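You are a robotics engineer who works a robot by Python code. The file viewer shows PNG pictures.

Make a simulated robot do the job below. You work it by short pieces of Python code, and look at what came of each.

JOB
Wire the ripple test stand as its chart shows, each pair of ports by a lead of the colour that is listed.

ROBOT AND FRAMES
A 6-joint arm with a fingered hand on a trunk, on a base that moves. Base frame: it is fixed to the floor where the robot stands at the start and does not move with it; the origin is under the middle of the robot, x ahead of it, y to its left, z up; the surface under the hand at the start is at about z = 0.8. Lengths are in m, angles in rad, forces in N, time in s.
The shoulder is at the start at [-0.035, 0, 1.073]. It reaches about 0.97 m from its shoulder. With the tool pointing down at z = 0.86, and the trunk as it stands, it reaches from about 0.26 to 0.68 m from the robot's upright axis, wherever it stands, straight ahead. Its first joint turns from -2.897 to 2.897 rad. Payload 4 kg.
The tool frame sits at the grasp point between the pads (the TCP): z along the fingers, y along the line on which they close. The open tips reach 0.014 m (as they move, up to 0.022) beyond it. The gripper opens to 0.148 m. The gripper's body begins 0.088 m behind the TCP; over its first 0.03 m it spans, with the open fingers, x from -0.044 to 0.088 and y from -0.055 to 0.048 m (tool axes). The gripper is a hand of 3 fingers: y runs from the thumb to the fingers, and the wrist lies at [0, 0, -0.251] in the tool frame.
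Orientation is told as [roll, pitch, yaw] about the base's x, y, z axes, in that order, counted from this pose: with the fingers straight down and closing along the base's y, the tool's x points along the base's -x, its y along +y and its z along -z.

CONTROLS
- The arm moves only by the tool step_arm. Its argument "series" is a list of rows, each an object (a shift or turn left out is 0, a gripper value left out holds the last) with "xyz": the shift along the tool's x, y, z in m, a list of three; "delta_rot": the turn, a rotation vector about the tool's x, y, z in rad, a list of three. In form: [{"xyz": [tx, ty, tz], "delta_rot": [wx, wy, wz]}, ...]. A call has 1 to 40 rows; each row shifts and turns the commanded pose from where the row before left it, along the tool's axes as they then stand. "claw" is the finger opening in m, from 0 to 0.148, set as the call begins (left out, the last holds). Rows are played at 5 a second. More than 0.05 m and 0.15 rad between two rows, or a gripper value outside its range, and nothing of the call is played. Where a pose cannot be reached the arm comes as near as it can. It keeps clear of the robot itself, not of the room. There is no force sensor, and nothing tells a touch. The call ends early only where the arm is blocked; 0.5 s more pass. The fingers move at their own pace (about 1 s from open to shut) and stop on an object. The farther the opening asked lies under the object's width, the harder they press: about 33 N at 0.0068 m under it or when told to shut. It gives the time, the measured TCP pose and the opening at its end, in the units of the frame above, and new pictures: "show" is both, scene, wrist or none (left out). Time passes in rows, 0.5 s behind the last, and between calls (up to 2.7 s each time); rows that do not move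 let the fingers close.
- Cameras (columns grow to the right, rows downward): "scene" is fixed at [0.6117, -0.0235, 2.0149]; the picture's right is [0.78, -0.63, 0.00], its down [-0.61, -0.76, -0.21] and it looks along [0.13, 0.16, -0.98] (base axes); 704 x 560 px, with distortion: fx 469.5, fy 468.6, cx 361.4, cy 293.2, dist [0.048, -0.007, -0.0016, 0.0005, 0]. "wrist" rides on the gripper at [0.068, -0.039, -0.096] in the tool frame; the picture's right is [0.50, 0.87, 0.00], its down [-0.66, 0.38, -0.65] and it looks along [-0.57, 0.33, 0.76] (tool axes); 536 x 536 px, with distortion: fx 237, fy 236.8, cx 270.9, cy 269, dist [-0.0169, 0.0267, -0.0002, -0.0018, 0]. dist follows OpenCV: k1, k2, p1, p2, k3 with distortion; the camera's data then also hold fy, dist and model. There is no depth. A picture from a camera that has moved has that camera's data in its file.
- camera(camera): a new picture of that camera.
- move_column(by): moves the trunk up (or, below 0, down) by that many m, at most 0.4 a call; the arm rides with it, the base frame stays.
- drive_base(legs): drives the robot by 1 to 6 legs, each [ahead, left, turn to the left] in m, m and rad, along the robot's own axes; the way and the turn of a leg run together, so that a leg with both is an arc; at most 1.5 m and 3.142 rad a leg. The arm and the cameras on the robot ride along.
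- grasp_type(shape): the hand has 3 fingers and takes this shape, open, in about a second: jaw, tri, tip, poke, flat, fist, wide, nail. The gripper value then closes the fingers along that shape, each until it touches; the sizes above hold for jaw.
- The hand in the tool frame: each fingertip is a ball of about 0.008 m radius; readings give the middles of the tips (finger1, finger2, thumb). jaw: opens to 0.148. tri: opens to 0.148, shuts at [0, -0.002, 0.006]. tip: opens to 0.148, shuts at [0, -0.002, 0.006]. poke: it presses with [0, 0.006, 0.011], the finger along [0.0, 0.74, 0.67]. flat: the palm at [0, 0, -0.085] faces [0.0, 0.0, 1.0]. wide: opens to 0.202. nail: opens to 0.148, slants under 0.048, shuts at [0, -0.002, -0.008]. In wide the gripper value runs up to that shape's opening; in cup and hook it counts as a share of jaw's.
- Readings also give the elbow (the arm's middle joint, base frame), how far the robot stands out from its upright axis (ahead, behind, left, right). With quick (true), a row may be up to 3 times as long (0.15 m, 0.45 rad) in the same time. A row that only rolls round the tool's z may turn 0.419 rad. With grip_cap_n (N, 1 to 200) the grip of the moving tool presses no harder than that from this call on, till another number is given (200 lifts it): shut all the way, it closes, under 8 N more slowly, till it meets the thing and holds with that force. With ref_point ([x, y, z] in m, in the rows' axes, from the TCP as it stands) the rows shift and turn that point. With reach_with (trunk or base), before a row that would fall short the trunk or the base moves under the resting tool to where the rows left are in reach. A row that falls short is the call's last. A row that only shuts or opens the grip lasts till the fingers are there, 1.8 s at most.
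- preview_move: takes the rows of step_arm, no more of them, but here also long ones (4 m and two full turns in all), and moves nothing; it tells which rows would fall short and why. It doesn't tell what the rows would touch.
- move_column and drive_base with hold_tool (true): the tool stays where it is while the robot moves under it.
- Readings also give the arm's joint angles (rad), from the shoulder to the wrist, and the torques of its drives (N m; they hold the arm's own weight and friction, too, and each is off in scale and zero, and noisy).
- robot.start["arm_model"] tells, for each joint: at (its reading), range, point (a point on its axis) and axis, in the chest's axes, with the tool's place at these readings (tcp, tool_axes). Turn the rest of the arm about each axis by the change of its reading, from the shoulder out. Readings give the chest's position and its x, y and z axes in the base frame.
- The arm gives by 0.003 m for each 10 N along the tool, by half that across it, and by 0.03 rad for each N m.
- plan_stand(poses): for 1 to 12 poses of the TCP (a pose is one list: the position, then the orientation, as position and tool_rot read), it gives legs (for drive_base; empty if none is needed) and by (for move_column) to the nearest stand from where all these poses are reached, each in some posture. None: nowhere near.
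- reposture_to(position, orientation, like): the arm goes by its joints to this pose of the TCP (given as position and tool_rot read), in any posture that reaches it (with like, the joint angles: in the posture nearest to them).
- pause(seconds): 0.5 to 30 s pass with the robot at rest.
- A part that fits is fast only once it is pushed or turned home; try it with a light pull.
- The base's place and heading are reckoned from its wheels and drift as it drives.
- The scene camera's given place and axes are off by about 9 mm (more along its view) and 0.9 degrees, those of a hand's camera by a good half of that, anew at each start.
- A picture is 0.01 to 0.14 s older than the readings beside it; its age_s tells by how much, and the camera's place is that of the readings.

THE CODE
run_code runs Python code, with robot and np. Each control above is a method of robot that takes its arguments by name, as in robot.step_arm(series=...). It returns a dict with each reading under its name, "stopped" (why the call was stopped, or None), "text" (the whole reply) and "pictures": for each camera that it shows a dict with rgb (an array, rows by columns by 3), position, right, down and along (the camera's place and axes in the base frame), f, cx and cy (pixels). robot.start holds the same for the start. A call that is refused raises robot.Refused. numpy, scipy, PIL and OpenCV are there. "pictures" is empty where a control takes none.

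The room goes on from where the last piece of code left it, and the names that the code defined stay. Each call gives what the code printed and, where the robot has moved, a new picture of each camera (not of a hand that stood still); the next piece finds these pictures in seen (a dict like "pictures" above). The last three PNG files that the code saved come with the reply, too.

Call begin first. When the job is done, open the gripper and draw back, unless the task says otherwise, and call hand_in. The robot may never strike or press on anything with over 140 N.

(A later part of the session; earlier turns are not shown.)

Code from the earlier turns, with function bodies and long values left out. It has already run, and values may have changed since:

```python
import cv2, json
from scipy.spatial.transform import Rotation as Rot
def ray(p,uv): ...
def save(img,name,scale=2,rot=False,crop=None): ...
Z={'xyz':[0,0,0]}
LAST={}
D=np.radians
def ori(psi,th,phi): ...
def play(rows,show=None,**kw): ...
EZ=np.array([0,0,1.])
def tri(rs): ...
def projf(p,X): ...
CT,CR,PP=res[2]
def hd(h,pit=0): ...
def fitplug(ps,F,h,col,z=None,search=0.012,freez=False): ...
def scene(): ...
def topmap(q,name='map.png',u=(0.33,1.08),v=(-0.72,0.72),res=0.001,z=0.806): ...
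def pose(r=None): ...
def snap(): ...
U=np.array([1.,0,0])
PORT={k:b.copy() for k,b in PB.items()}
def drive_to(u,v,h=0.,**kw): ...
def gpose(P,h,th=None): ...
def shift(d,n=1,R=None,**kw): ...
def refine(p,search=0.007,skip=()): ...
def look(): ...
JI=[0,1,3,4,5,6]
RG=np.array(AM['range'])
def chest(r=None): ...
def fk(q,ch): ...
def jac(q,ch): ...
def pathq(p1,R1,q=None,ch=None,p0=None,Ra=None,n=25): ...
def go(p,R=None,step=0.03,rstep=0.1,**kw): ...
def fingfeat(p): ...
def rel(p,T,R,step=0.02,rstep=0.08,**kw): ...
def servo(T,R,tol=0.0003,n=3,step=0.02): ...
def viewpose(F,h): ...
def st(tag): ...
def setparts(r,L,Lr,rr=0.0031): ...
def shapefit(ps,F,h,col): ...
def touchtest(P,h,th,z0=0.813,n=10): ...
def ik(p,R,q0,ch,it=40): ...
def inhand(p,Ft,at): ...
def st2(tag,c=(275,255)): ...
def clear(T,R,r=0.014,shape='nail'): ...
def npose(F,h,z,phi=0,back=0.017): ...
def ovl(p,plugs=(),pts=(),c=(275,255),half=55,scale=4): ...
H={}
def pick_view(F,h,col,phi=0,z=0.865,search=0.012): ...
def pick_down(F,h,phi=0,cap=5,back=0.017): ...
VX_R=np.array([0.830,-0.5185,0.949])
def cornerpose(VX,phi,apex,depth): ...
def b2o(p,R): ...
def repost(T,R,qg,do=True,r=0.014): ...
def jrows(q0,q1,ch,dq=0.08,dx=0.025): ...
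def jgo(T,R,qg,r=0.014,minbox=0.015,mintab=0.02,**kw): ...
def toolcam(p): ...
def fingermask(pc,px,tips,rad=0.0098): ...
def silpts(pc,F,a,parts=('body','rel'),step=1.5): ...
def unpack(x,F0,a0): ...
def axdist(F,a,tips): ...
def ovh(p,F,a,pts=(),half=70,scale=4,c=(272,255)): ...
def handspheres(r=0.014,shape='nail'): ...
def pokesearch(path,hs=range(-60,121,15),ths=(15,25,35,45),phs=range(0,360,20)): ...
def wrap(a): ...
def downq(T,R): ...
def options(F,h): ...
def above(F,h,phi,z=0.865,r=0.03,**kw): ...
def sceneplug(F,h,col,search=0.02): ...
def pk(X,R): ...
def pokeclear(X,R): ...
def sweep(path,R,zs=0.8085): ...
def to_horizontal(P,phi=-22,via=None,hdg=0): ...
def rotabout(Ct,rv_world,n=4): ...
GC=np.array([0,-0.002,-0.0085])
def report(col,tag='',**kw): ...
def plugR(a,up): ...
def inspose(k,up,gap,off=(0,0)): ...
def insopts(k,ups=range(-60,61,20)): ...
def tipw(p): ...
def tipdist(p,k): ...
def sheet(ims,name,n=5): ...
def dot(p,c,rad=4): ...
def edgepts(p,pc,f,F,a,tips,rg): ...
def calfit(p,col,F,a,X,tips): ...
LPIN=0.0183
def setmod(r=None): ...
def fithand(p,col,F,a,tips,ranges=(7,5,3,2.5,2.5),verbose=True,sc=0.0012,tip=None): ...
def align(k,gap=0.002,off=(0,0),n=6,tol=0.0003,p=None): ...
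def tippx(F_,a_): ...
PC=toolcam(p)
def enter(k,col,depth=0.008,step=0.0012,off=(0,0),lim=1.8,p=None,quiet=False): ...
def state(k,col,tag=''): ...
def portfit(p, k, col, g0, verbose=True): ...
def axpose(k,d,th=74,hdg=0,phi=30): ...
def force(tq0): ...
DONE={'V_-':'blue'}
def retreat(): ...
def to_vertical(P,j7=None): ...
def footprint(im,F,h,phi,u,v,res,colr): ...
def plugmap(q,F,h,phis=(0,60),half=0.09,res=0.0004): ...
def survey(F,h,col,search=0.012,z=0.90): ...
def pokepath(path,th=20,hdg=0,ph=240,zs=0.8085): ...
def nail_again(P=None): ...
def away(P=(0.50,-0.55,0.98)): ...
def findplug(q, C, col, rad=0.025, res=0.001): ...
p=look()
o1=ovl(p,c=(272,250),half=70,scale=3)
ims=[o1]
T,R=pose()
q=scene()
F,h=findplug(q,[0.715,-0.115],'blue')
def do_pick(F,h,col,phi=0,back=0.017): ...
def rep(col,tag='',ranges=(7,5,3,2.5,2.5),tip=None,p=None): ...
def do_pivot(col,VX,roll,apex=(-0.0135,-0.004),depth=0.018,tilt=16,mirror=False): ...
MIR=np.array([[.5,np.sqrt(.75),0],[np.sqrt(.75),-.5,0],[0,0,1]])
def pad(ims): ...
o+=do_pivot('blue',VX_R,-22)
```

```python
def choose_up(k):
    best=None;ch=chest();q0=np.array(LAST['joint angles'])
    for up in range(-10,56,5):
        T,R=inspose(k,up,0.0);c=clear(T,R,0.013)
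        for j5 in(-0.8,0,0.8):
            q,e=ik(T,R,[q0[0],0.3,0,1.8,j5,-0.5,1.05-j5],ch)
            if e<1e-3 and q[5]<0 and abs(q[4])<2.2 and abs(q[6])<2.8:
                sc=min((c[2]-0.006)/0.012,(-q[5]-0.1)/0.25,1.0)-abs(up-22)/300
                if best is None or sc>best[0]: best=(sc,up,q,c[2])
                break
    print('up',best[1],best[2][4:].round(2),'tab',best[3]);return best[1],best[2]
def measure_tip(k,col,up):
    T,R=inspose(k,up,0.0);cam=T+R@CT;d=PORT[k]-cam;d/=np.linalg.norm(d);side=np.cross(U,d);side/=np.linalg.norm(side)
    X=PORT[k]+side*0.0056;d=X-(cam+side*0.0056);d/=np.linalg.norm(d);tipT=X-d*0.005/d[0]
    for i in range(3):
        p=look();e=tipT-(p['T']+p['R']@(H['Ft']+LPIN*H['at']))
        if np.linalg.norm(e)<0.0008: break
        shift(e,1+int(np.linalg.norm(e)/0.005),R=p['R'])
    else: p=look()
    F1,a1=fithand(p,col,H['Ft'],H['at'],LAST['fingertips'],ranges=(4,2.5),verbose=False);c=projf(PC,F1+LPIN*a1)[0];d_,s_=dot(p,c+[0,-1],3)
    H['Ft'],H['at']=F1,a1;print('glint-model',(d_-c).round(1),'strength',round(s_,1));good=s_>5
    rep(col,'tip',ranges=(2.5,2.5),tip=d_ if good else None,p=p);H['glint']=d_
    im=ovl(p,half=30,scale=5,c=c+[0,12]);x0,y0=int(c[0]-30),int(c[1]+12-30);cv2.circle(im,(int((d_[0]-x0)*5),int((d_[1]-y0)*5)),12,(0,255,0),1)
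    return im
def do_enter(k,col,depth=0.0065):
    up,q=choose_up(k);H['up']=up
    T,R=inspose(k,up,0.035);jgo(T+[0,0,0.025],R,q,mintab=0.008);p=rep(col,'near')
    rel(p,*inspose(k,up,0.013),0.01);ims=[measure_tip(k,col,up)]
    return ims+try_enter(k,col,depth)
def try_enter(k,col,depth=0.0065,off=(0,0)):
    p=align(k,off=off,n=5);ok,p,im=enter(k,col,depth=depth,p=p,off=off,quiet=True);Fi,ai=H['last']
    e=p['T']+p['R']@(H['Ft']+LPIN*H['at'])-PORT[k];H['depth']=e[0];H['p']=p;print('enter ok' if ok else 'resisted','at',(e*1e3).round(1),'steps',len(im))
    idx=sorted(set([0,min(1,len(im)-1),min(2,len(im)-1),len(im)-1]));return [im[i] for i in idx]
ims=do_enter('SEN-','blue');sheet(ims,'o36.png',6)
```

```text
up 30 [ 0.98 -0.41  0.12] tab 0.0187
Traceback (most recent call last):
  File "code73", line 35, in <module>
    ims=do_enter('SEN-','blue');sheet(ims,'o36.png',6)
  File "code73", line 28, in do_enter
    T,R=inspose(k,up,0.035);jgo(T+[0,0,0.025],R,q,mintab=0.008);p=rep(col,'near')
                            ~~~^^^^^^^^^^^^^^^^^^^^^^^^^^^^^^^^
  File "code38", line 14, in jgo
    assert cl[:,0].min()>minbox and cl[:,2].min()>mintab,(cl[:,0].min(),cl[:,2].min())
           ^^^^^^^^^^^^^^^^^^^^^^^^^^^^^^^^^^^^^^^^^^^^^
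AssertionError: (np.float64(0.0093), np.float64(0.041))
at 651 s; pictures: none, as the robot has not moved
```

```python
def jrows(q0,q1,ch,dq=0.08,dx=0.025,bulge=(0,0,0),line=True):
    a0=fk(q0,ch)[0];a1=fk(q1,ch)[0];n=int(max(np.ceil(np.abs(q1-q0).max()/dq),np.ceil(np.linalg.norm(a1-a0)/dx),1))
    while True:
        P=[]
        for s in np.linspace(0,1,n+1):
            q=q0+(q1-q0)*s
            if line:
                X=a0+(a1-a0)*s+np.array(bulge)*np.sin(np.pi*s)
                for it in range(8):
                    a,A,J=jac(q,ch);e=X-a
                    if np.linalg.norm(e)<2e-4: break
                    Jp=J[:3,:3];d=np.linalg.solve(Jp.T@Jp+1e-4*np.eye(3),Jp.T@e);q[[0,1,3]]+=d*min(1,0.25/np.abs(d).max());q[3]=np.clip(q[3],min(0.25,q0[3],q1[3]),2.5)
            P.append(fk(q,ch)[:2])
        rows=[{'xyz':(A.T@(b-a)).tolist(),'delta_rot':Rot.from_matrix(A.T@Bm).as_rotvec().tolist()} for (a,A),(b,Bm) in zip(P[:-1],P[1:])]
        if max(np.linalg.norm(r['delta_rot']) for r in rows)<0.135 and max(np.linalg.norm(r['xyz']) for r in rows)<0.04: return rows,P
        n+=max(1,n//5);assert n<400
def jgo(T,R,qg,r=0.014,minbox=0.015,mintab=0.02,**kw):
    ch=chest();q1,e=ik(np.array(T,float),R,qg,ch);q0=np.array(LAST['joint angles'])
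    assert e<1e-3 and (np.minimum(q1-RG[:,0],RG[:,1]-q1)[JI]>0.03).all(),(q1,e)
    for bulge in[(0,0,0),(-0.02,0,0.01),(-0.05,0,0.03),(-0.09,0,0.05)]:
        rows,P=jrows(q0,q1,ch,bulge=bulge);cl=np.array([clear(a,b,r) for a,b in P])
        ok=cl[:,0].min()>min(minbox,cl[0,0]-0.002) and cl[:,2].min()>min(mintab,cl[0,2]-0.002)
        if ok: break
    assert ok,(cl[:,0].min(),cl[:,2].min())
    play(rows,**kw);dq=np.abs(np.array(LAST['joint angles'])-q1).max()
    if dq>0.1: print('jgo off',q1.round(2),LAST['joint angles'])
    return dq
ims=do_enter('SEN-','blue');sheet(ims,'o36.png',6)
```

```text
up 30 [ 0.98 -0.41  0.12] tab 0.0187
near F [14.9 -6.8  6.2] beta 36 az -1 cross [ 4.4 -6.6] ahead 18.0 mad 0.23 0.94 open 0.0095 ports 3
glint-model [-0.6  0.8] strength 13.7
tip F [14.9 -6.8  6.2] beta 35 az -1 cross [ 4.6 -6.6] ahead 17.9 mad 0.2 0.94 open 0.0095 ports 3
aligned 1 [-1.4 -0.3 -0.1] ang [-0.1 -0.6] ports ['SEN+', 'SEN-']
resisted at [6.3 0.4 0.6] steps 7
at 664 s; pictures: scene, wrist, o36.png
```

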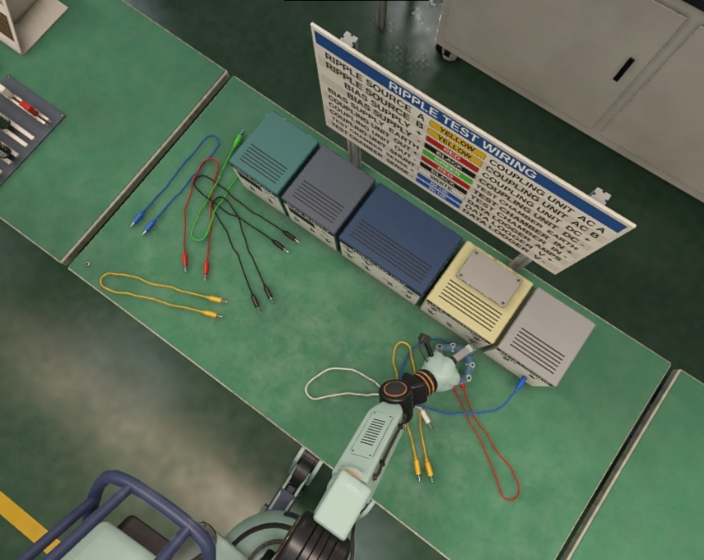

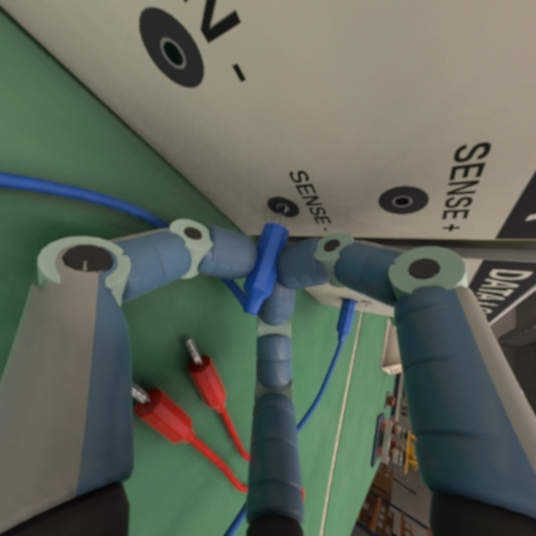

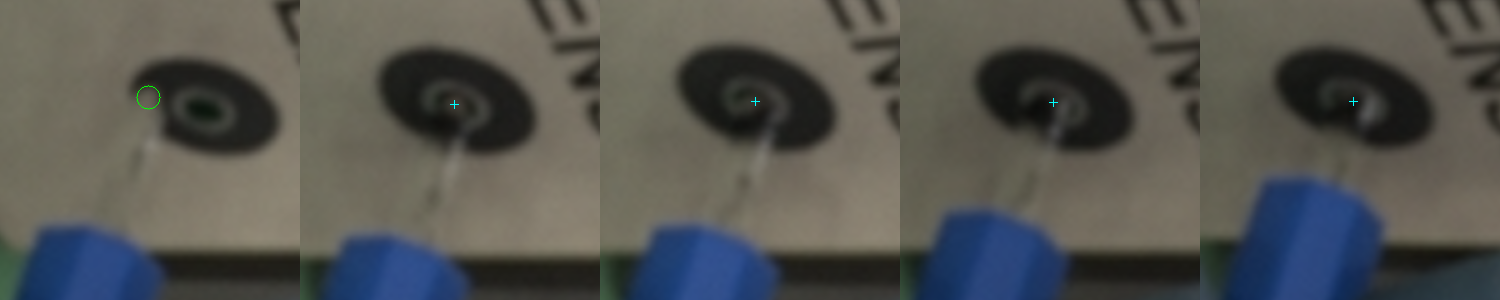

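```python
def seat1(k,col):
    H['Ft'],H['at']=H['last'];play([Z]*2,grip_cap_n=9);g=[]
    for i in range(6):
        p=look();H['Ft'],H['at']=fithand(p,col,H['Ft'],H['at'],LAST['fingertips'],ranges=(5,3,2.5),verbose=False)
        Fw=p['T']+p['R']@H['Ft'];X=tri([ray(p,projf(p,Fw)[0]),(PORT[k],U)]);H['gap']=PORT[k][0]-X[0];c=clear(p['T'],p['R'],0.011)[0];g.append((round(H['gap']*1e3,1),round(c*1e3,1)))
        if H['gap']<0.0072 or c<0.0022: break
        e=np.clip(Fw-PORT[k],-0.001,0.001)*0.3;shift([min(0.0025,c-0.0008),-e[1],-e[2]],1)
    print('gap,clr',[(float(a),float(b)) for a,b in g]);assert H['gap']<0.0105,'not deep enough'
    shift([-0.0012,0,0],1);play([Z]*2,claw=0.022);shift([-0.008,0,0],2);p=look();portfit(p,k,col,H['gap'])
    ims=[ovh(p,H['Ft'],H['at'],half=55,scale=3,c=(277,255))];g0=H['gap']
    T,R=axpose(k,g0+0.022,76);q,m,e,s=pathq(T,R);assert m>0.03 and e<1e-3,(q,m,e)
    rel(p,T,R,0.004,0.05);p=servo(T,R,tol=0.0006,n=3);H['gap']=g0
    ims.append(ovl(p,[(PORT[k]-U*g0,U)],half=55,scale=3,c=(277,255)));return ims
def seat2(k,col):
    g0=H['gap'];play([Z]*4,claw=0.0,grip_cap_n=15);p=look();u0=p['T'][0];tq0=np.array(LAST['joint torques']);log=[];cmd=0;last=0
    ims=[ovl(p,half=55,scale=3,c=(277,255))]
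    for i in range(14):
        st_=0.004 if i==0 else 0.002
        shift([st_,0,0],2 if i==0 else 1);cmd+=st_;p=look();mv=p['T'][0]-u0;f=force(tq0)[0];log.append((round(mv*1e3,1),round(f)));c=clear(p['T'],p['R'],0.011)[0]
        if (mv>g0 and f>17 and mv-last<0.0012) or f>25 or mv>g0+0.004 or c<0.001: break
        last=mv
    print('push (moved,F)',[(float(a),int(b)) for a,b in log],'g0',round(g0*1e3,1),'clr',c);ims.append(ovl(p,half=55,scale=3,c=(277,255)))
    shift([-(cmd-mv)-0.0035,0,0],3);p=look();print('pull',round((p['T'][0]-u0)*1e3,1),force(tq0).round(1))
    play([Z]*2,claw=0.026);shift([-0.012,0,0],3);shift([-0.010,0,0.004],2);p=look();H['final']=p
    c=projf(p,PORT[k])[0];ims.append(ovl(p,half=33,scale=5,c=c+[0,15]));ims.append(ovl(p,[(PORT[k],U)],half=33,scale=5,c=c+[0,15]));DONE[k]=col;return ims
ims=seat1('SEN-','blue');sheet(ims,'o37.png',6)
```

```text
gap,clr [(12.3, 9.3), (9.4, 6.5), (7.2, 4.2), (6.5, 3.1)]
SEN- gap 6.4 lean [ 2.8 -2. ] n 117 / 122 mad 0.25 ports 3
at 672 s; pictures: scene, wrist, o37.png
```

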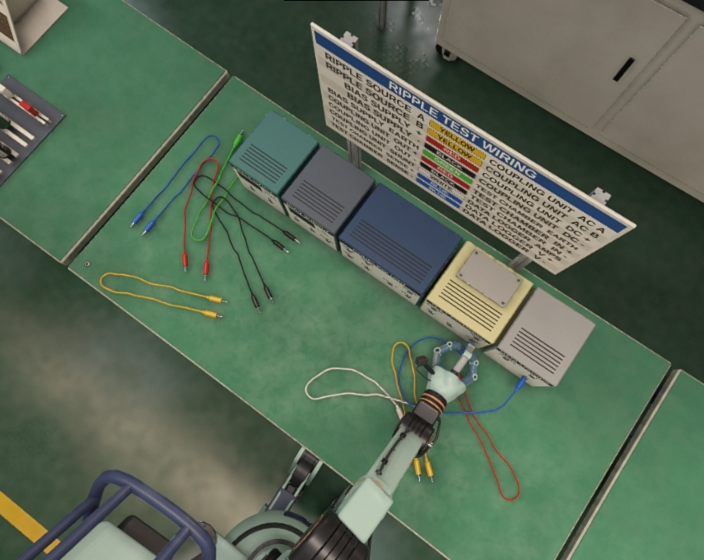

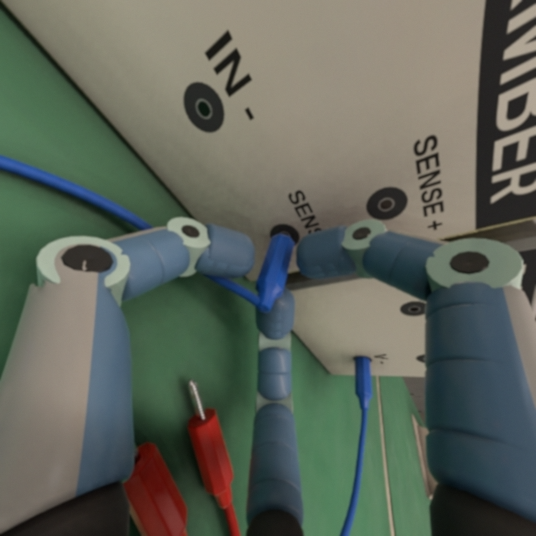

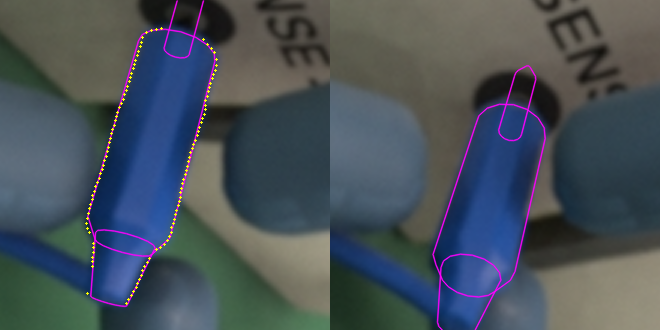

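```python
ims=seat2('SEN-','blue');sheet(ims,'o38.png',6)
retreat();to_vertical([0.60,0.10,0.96])
topmap(scene(),'m13.png',v=(-0.72,0.1),u=(0.37,0.87),res=0.0008);
```

```text
push (moved,F) [(0.8, 8), (1.5, 10), (2.1, 13), (2.8, 18), (7.4, 11), (7.8, 16), (8.0, 21)] g0 6.4 clr 0.0066
pull 6.0 [-6.  -0.6  1. ]
at 689 s; pictures: scene, wrist, o38.png, m13.png
```

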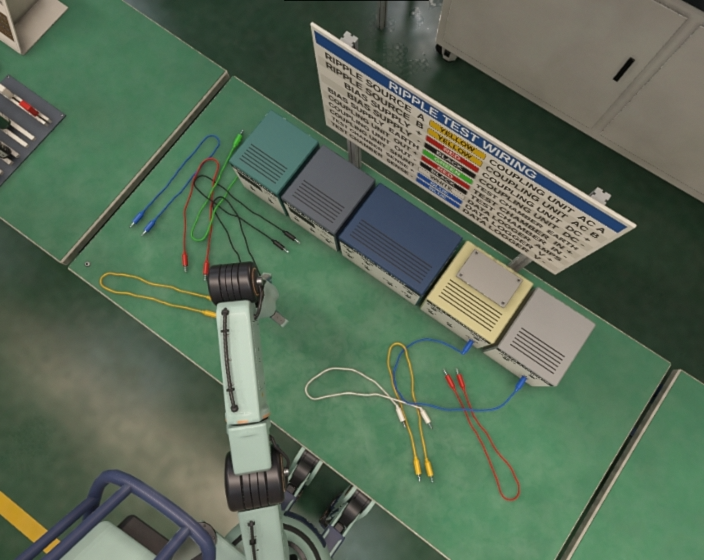

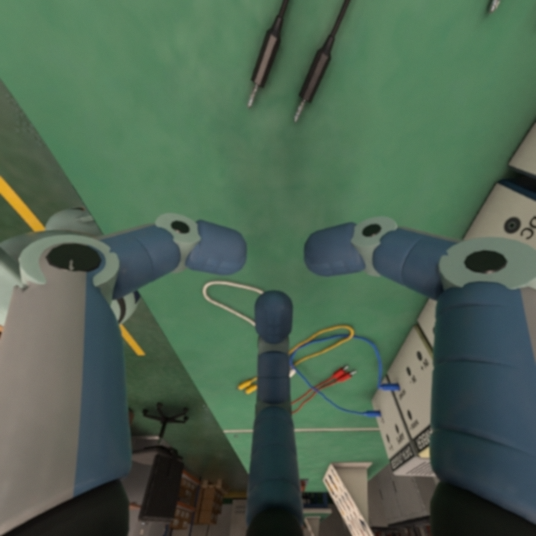

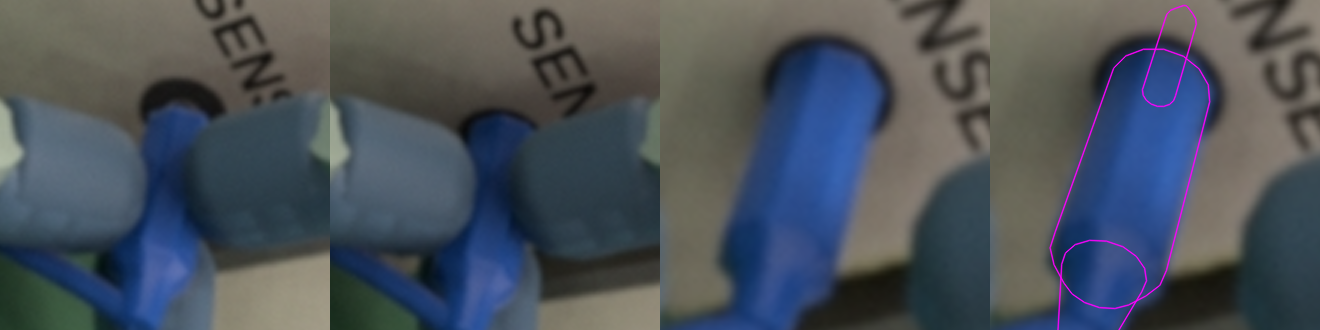

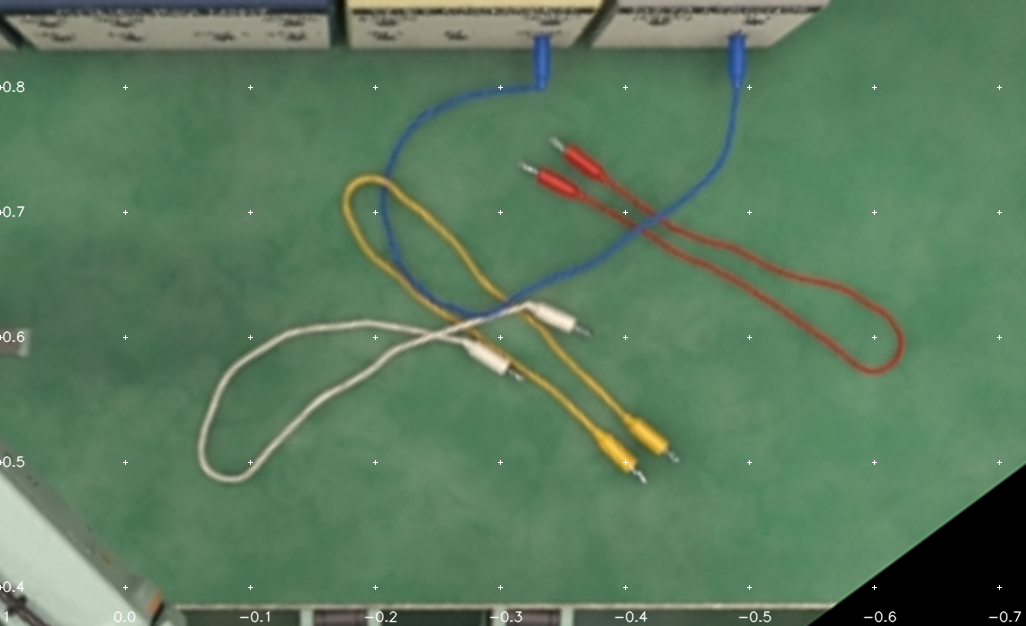

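```python
q=scene();Fa,ha=fitplug(q,[0.731,-0.33],70,'red',search=0.006)[:2];Fb,hb=fitplug(q,[0.749,-0.352],50,'red',search=0.006)[:2];print(Fa,ha,Fb,hb)
a=hd(ha);l=np.cross(EZ,a)
s0=(Fa+0.012*a+Fb+0.012*hd(hb))/2+0.004*a;s1=Fa-0.010*a-0.013*l
pokepath([s0[:2],s1[:2],(s1+0.035*l-0.004*a)[:2]],th=15,ph=220)
T,R=pose();go([0.64,-0.05,0.92],R);nail_again()
q=scene();F,h=findplug(q,(Fa-0.017*a+0.035*l)[:2],'red',0.02);options(F,h);save(plugmap(q,F,h),'m14.png',1)
```

```text
[ 0.7304 -0.333   0.805 ] 61.7660868122227 [ 0.7486 -0.3553  0.805 ] 53.29323813264201
poke clear [(np.float64(0.0588), np.float64(0.0257)), (np.float64(0.0695), np.float64(0.0257)), (np.float64(0.1023), np.float64(0.0257))]
found [ 0.6961 -0.3219  0.805 ] 78 0.09
0 clear 0.0847 21 J7 0.06 J4 1.19 err 0.0
60 clear 0.0785 10 J7 -0.98 J4 1.25 err 0.0
180 clear 0.0785 16 J7 -3.08 J4 1.25 err 0.0
240 clear 0.029 42 J7 2.16 J4 1.19 err 0.0
at 715 s; pictures: scene, wrist, m14.png
```

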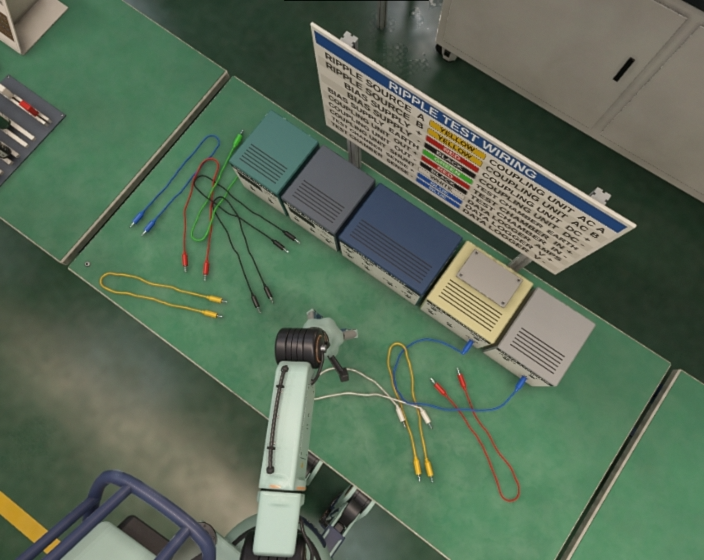

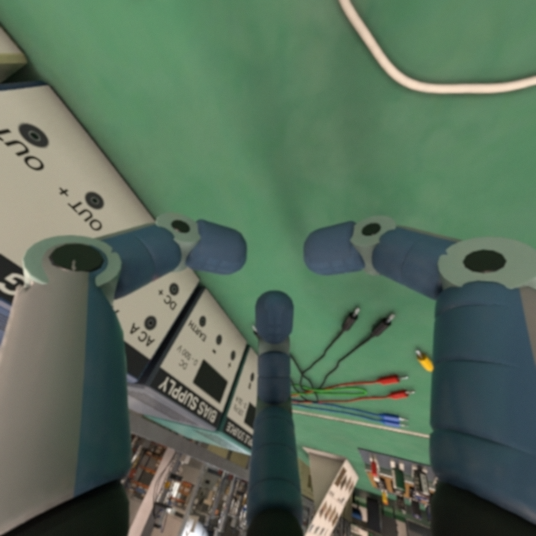

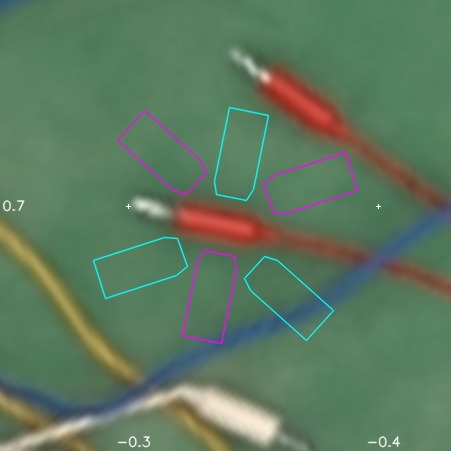

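```python
def npose(F,h,z,phi=0,back=0.017):
    R=ori(h,0,phi);C=F-back*hd(h);C[2]=z
    s={0:270,60:150,180:270,240:150}[phi];return C-R@(0.004*np.array([np.cos(D(s)),np.sin(D(s)),0])),R
o=do_pick(F,h,'red',0)
shift([0,0,0.03],3)
to_horizontal([0.73,-0.47,0.97],via=[0.66,-0.40,0.92])
o+=do_pivot('red',VX_R,-22)
save(np.hstack(pad(o)),'o39.png',1)
assert H['beta']<42 and H['mad']<0.45
ims=do_enter('OUT+','red');sheet(ims,'o40.png',6)
```

```text
plug [ 0.6952 -0.3201  0.805 ] 77.7 res 0.072 ports 1 clear 0.0869
down [-0.0014  0.0011  0.0012] [ 0.0162 -0.0024 -0.0053]
held 0.0172 [[0.0101, 0.0072, -0.0097], [-0.0108, 0.007, -0.0101], [-0.0007, -0.0164, -0.0084]]
apex [-14.9  -3.9 -17.8]
piv1 F [15.9 -5.1  1.2] beta 46 az -7 cross [ 5.7 -3.9] ahead 14.1 mad 0.2 1.0 open 0.0149 ports 1
piv2 F [15.  -5.5  2.1] beta 41 az -13 cross [ 6.2 -3.5] ahead 14.0 mad 0.2 1.0 open 0.0141 ports 1
free F [15.4 -4.4  1.7] beta 44 az -7 cross [ 5.6 -3.3] ahead 14.1 mad 0.2 1.0 open 0.0137 ports 1
Traceback (most recent call last):
  File "code78", line 10, in <module>
    assert H['beta']<42 and H['mad']<0.45
           ^^^^^^^^^^^^^^^^^^^^^^^^^^^^^^
AssertionError
at 750 s; pictures: scene, wrist, o39.png
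```

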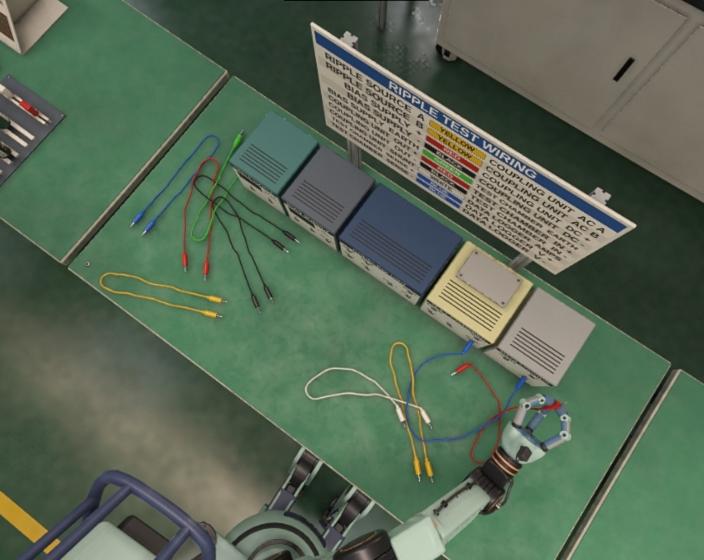

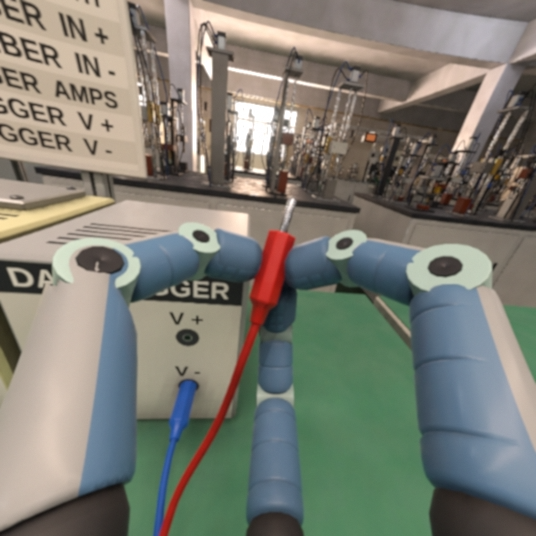

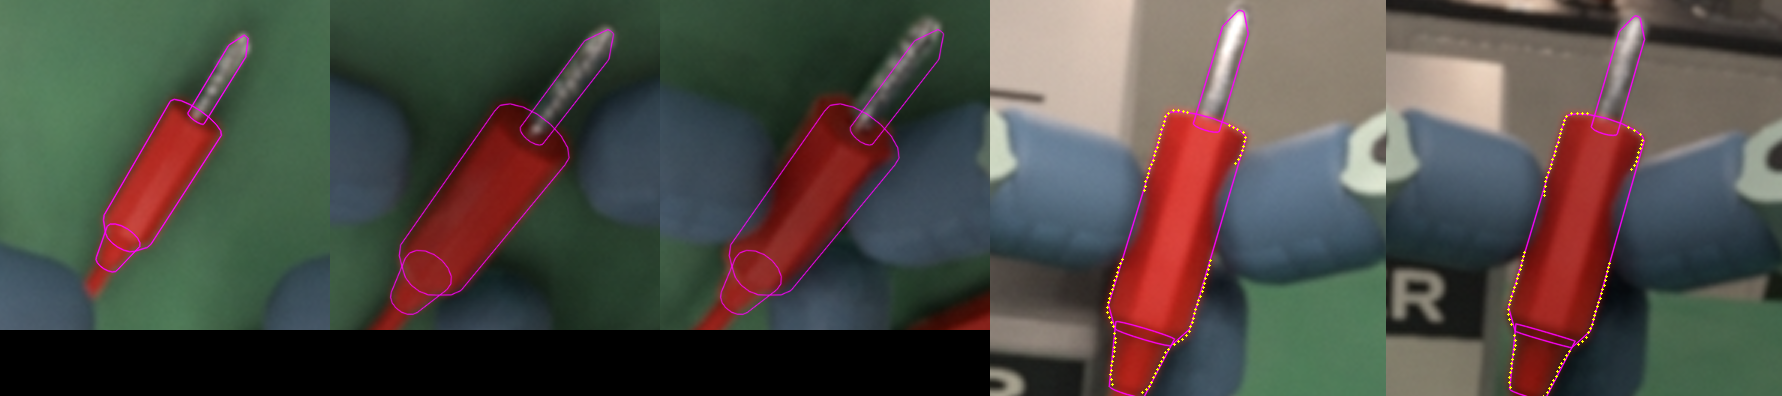

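```python
def apexinfo(p,VX):
    A=p['R'].T@(VX-p['T']);d=H['Ft']-A;s=d@H['at'];print('   apex',(A*1e3).round(1),'behind front',round(s*1e3,1),'off axis',round(np.linalg.norm(d-s*H['at'])*1e3,1),'clr',clear(p['T'],p['R'],0.012)[0]);return s
def pivot_more(col,VX,roll,apex=(-0.0118,-0.004),d0=0.008,dmax=0.025,tilt=16,mirror=False):
    go(*cornerpose(VX,roll,apex,-0.012),0.02)
    p=servo(*cornerpose(VX,roll,apex,d0),tol=0.0007,n=3,step=0.005);d=d0
    while d<dmax-1e-4:
        d=min(d+0.003,dmax);T,R=cornerpose(VX,roll,apex,d);e=T-p['T'];e[1:]*=0.8;shift(e,2,R=p['R']);p=look()
        if d>0.013:
            rep(col,'',p=p,ranges=(6,4,2.5))
            if apexinfo(p,VX)>0.0345: break
    if tilt:
        a0=np.array([.98,-.19,0]);a0=MIR@a0 if mirror else a0
        rotabout(GC,pose()[1]@np.cross([0,0,1],a0)*D(tilt),6);p=rep(col,'piv2');apexinfo(p,VX)
    shift([-0.02,0,0],4);shift([-0.03,0,0.01],3);p=rep(col,'free');return [ovh(p,H['Ft'],H['at'],half=66,scale=3,c=(275,258))]
o=pivot_more('red',VX_R,-22);sheet(o,'o41.png')
```

```text
F [14.6 -5.1  2.6] beta 39 az -8 cross [ 5.6 -3.8] ahead 14.3 mad 0.17 1.0 open 0.012 ports 1
   apex [-10.7  -3.8 -13.8] behind front 28.6 off axis 9.4 clr 0.0012
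 F [14.5 -4.9  2.7] beta 39 az -9 cross [ 5.4 -3.4] ahead 14.5 mad 0.2 1.0 open 0.0119 ports 1
   apex [-12.   -4.6 -16.8] behind front 31.7 off axis 8.8 clr 0.0025
 F [14.3 -4.9  3. ] beta 38 az -10 cross [ 5.4 -3.4] ahead 14.6 mad 0.21 1.0 open 0.0119 ports 1
   apex [-12.4  -3.7 -19.6] behind front 34.1 off axis 7.7 clr 0.0017
 F [14.5 -5.3  2.4] beta 38 az -12 cross [ 6.1 -3.5] ahead 13.9 mad 0.25 1.0 open 0.012 ports 1
   apex [-12.3  -3.8 -23.1] behind front 36.4 off axis 6.6 clr 0.0018
piv2 F [14.4 -5.8  2.5] beta 38 az -17 cross [ 6.4 -3.3] ahead 13.9 mad 0.25 0.99 open 0.0119 ports 1
   apex [ -7.9  -4.4 -26.3] behind front 36.1 off axis 5.3 clr 0.0018
free F [14.4 -5.5  2.4] beta 39 az -14 cross [ 5.8 -3.3] ahead 14.0 mad 0.21 1.0 open 0.0122 ports 1
at 760 s; pictures: scene, wrist, o41.png
```

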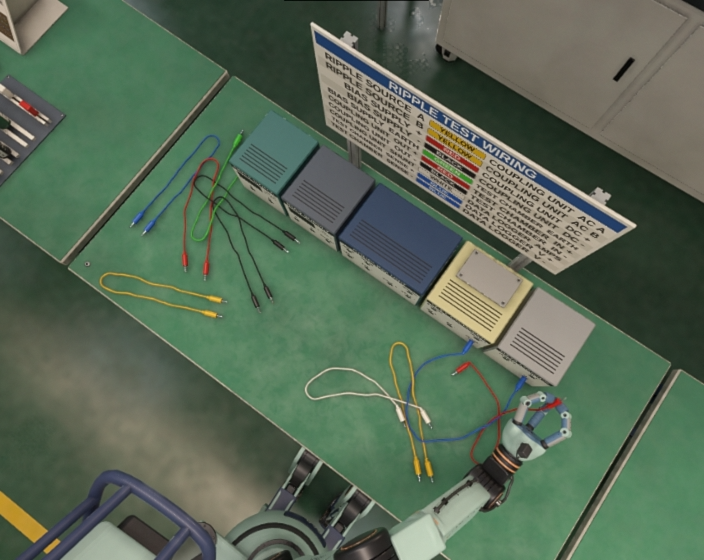

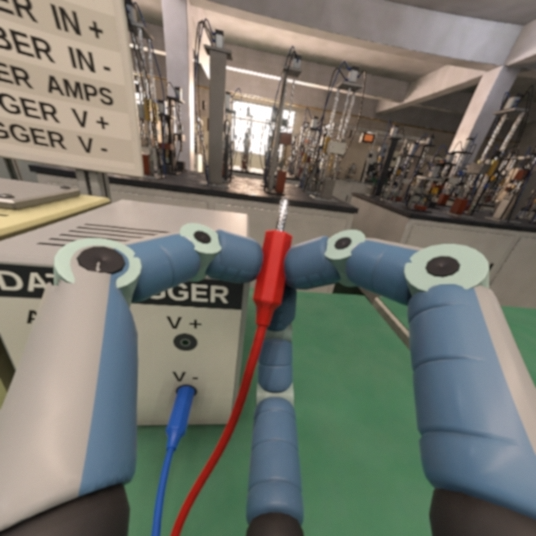

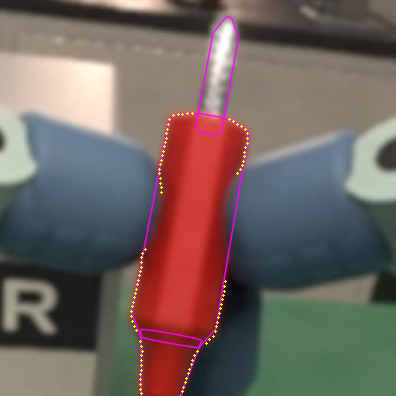

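```python
ims=do_enter('OUT+','red');sheet(ims,'o40.png',6)
```

```text
up 15 [ 1.65 -0.89 -0.11] tab 0.0188
near F [14.1 -5.1  3.4] beta 36 az -14 cross [ 5.9 -3.1] ahead 14.6 mad 0.21 1.0 open 0.0113 ports 4
glint-model [-0.4  0.7] strength 15.2
tip F [13.6 -4.9  3.9] beta 34 az -13 cross [ 5.4 -3. ] ahead 15.0 mad 0.2 0.99 open 0.0112 ports 3
aligned 1 [-2.4  0.3  0.2] ang [-0.7 -0.8] ports ['DC_-', 'OUT+', 'SHUNT']
enter ok at [6.3 0.1 0.6] steps 8
at 773 s; pictures: scene, wrist, o40.png
```

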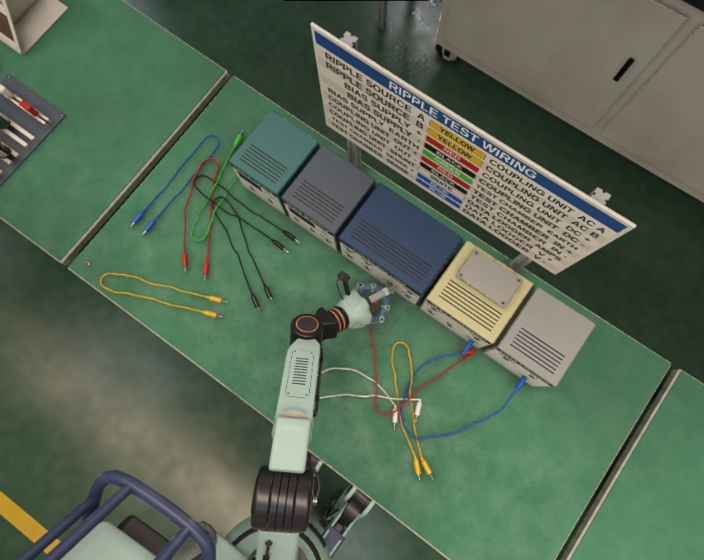

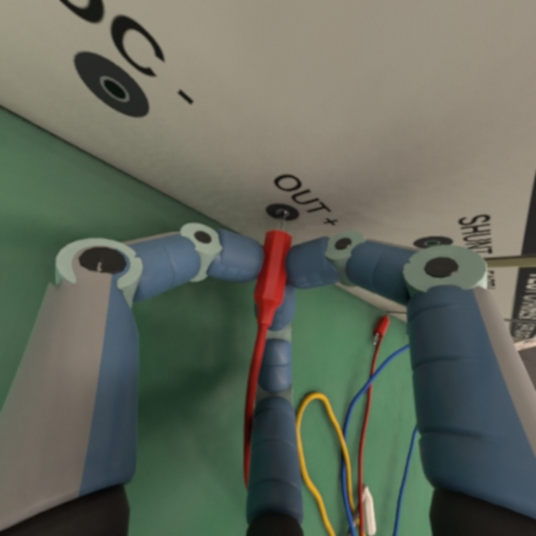

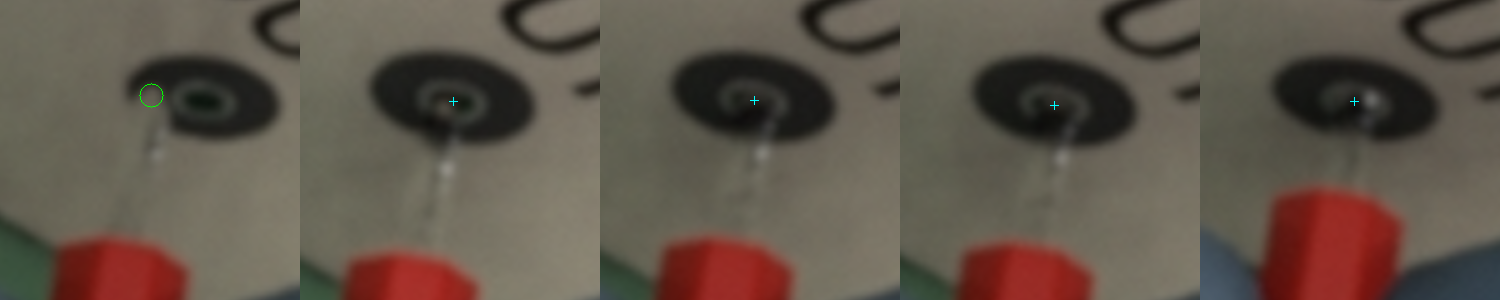

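```python
ims=seat1('OUT+','red');ims+=seat2('OUT+','red');sheet(ims,'o42.png',6)
retreat();to_vertical([0.60,0.10,0.96])
topmap(scene(),'m15.png',v=(-0.62,0.05),u=(0.42,0.87),res=0.0007);
```

```text
gap,clr [(12.2, 10.0), (9.5, 7.3), (7.7, 5.1), (5.9, 2.6)]
OUT+ gap 5.8 lean [1.  0.5] n 126 / 126 mad 0.25 ports 2
push (moved,F) [(0.9, 9), (1.6, 11), (2.6, 11), (5.4, 13), (7.4, 13), (7.5, 17)] g0 5.8 clr 0.0063
pull 5.5 [-2.1  0.9 -0.4]
at 800 s; pictures: scene, wrist, o42.png, m15.png
```

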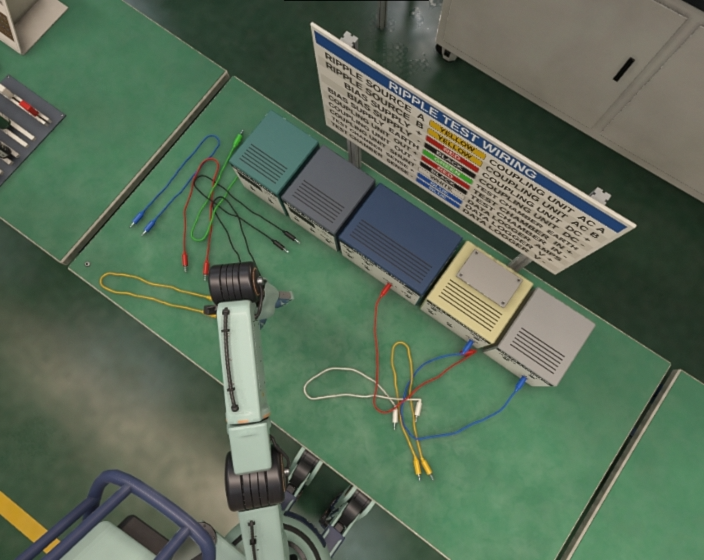

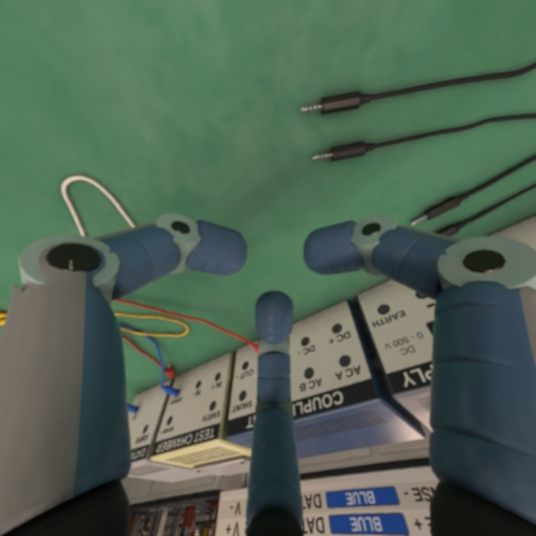

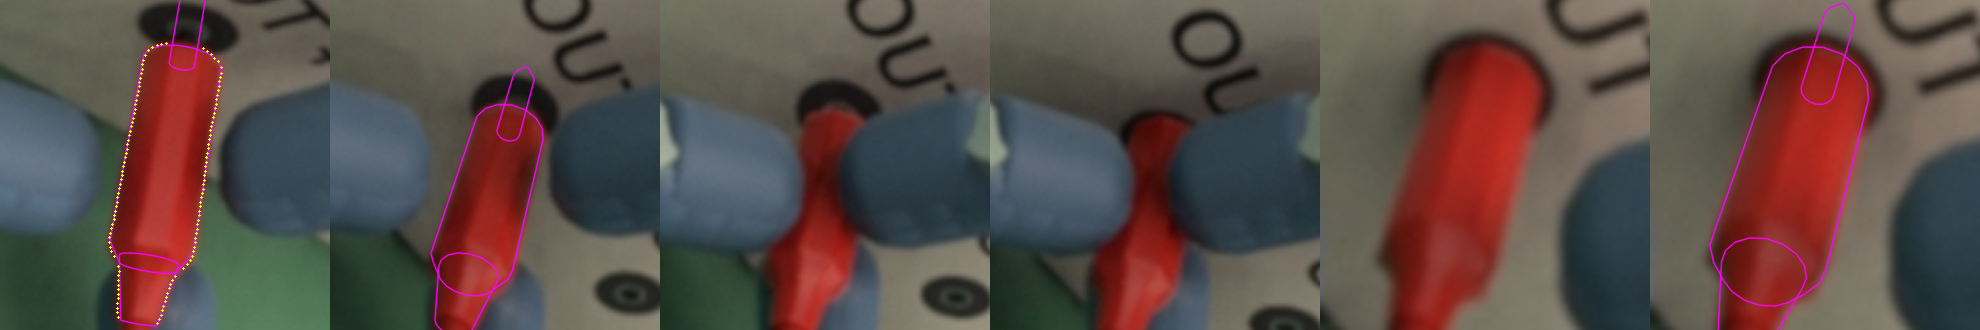

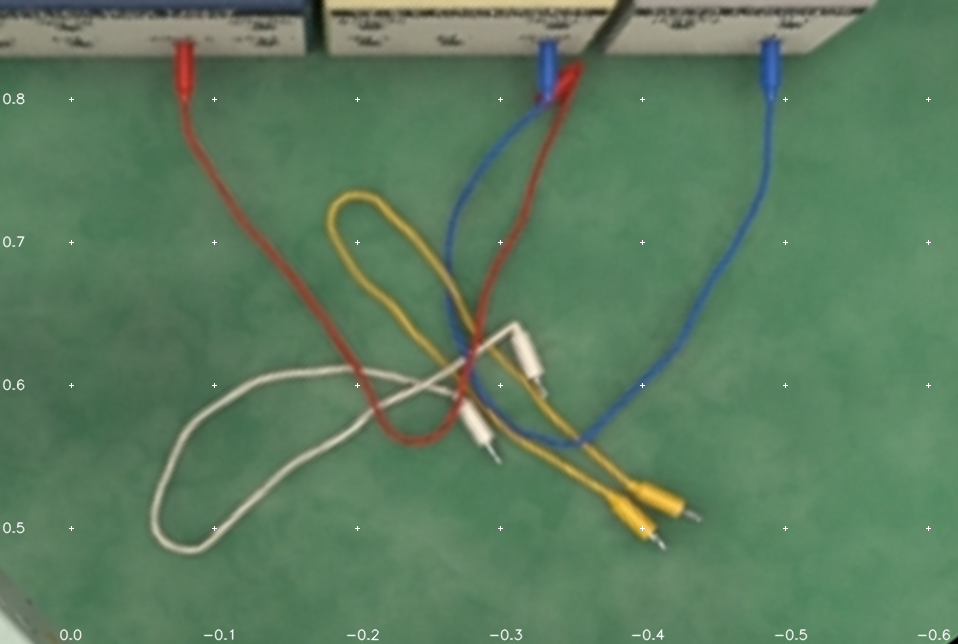

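```python
pokepath([(0.738,-0.303),(0.715,-0.37),(0.675,-0.42),(0.625,-0.44)],th=15,ph=220,hdg=-10)
T,R=pose();go([0.58,-0.60,0.93],R)
topmap(scene(),'m16.png',v=(-0.55,-0.15),u=(0.52,0.85),res=0.0006);
```

```text
poke clear [(np.float64(0.0626), np.float64(0.0257)), (np.float64(0.0856), np.float64(0.0257)), (np.float64(0.1256), np.float64(0.0257)), (np.float64(0.1756), np.float64(0.0257))]
at 821 s; pictures: scene, wrist, m16.png
```

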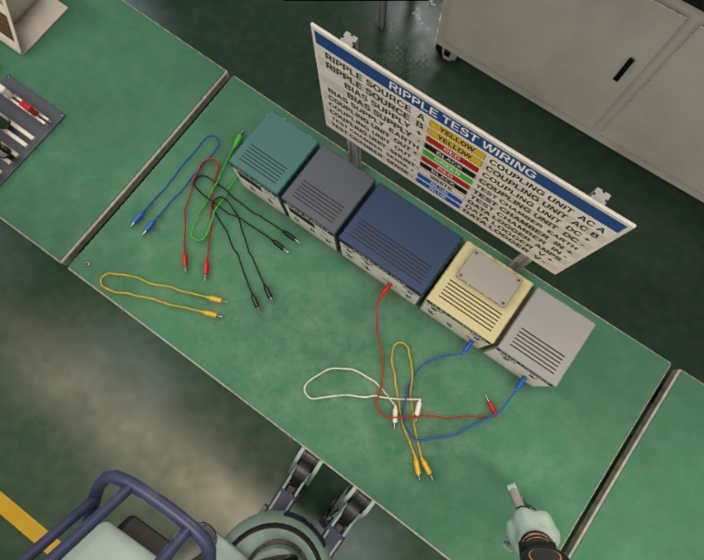

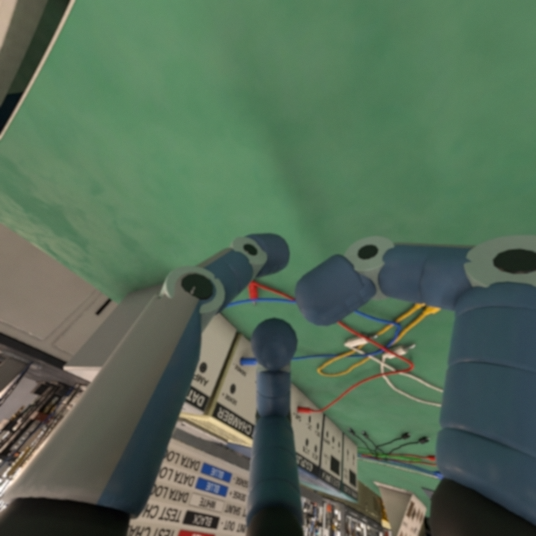

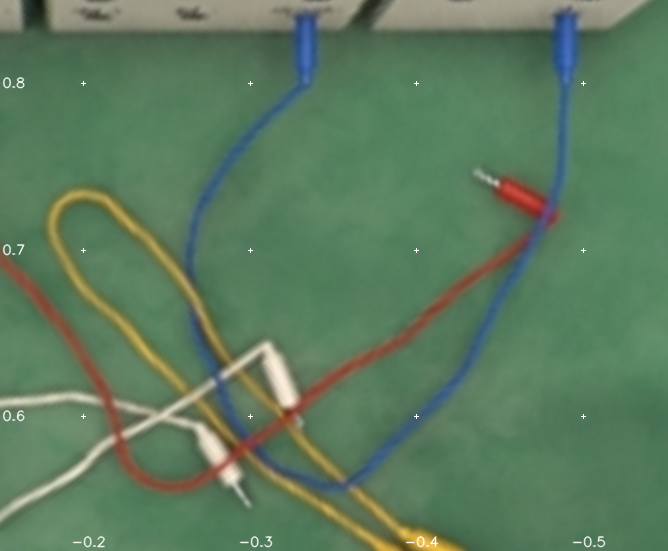

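```python
pokepath([(0.571,-0.250),(0.545,-0.232),(0.505,-0.21)],th=5,ph=220,hdg=0)
T,R=pose();go([0.55,0.0,0.93],R);nail_again()
q=scene();F,h=findplug(q,[0.69,-0.41],'red',0.035);options(F,h)
save(np.hstack(pad([topmap(q,None,v=(-0.55,-0.05),u=(0.42,0.85),res=0.0009),plugmap(q,F,h)])),'m17.png',1)
```

```text
poke clear [(np.float64(0.2199), np.float64(0.0335)), (np.float64(0.2459), np.float64(0.0335)), (np.float64(0.2859), np.float64(0.0335))]
found [ 0.7291 -0.4612  0.805 ] -53 0.38
0 clear 0.0164 42 J7 2.16 J4 0.95 err 0.0
60 clear 0.0192 42 J7 1.13 J4 0.91 err 0.0
180 clear 0.047 10 J7 -0.96 J4 0.91 err 0.0
240 clear 0.0598 10 J7 -2.02 J4 0.95 err 0.0
at 838 s; pictures: scene, wrist, m17.png
```

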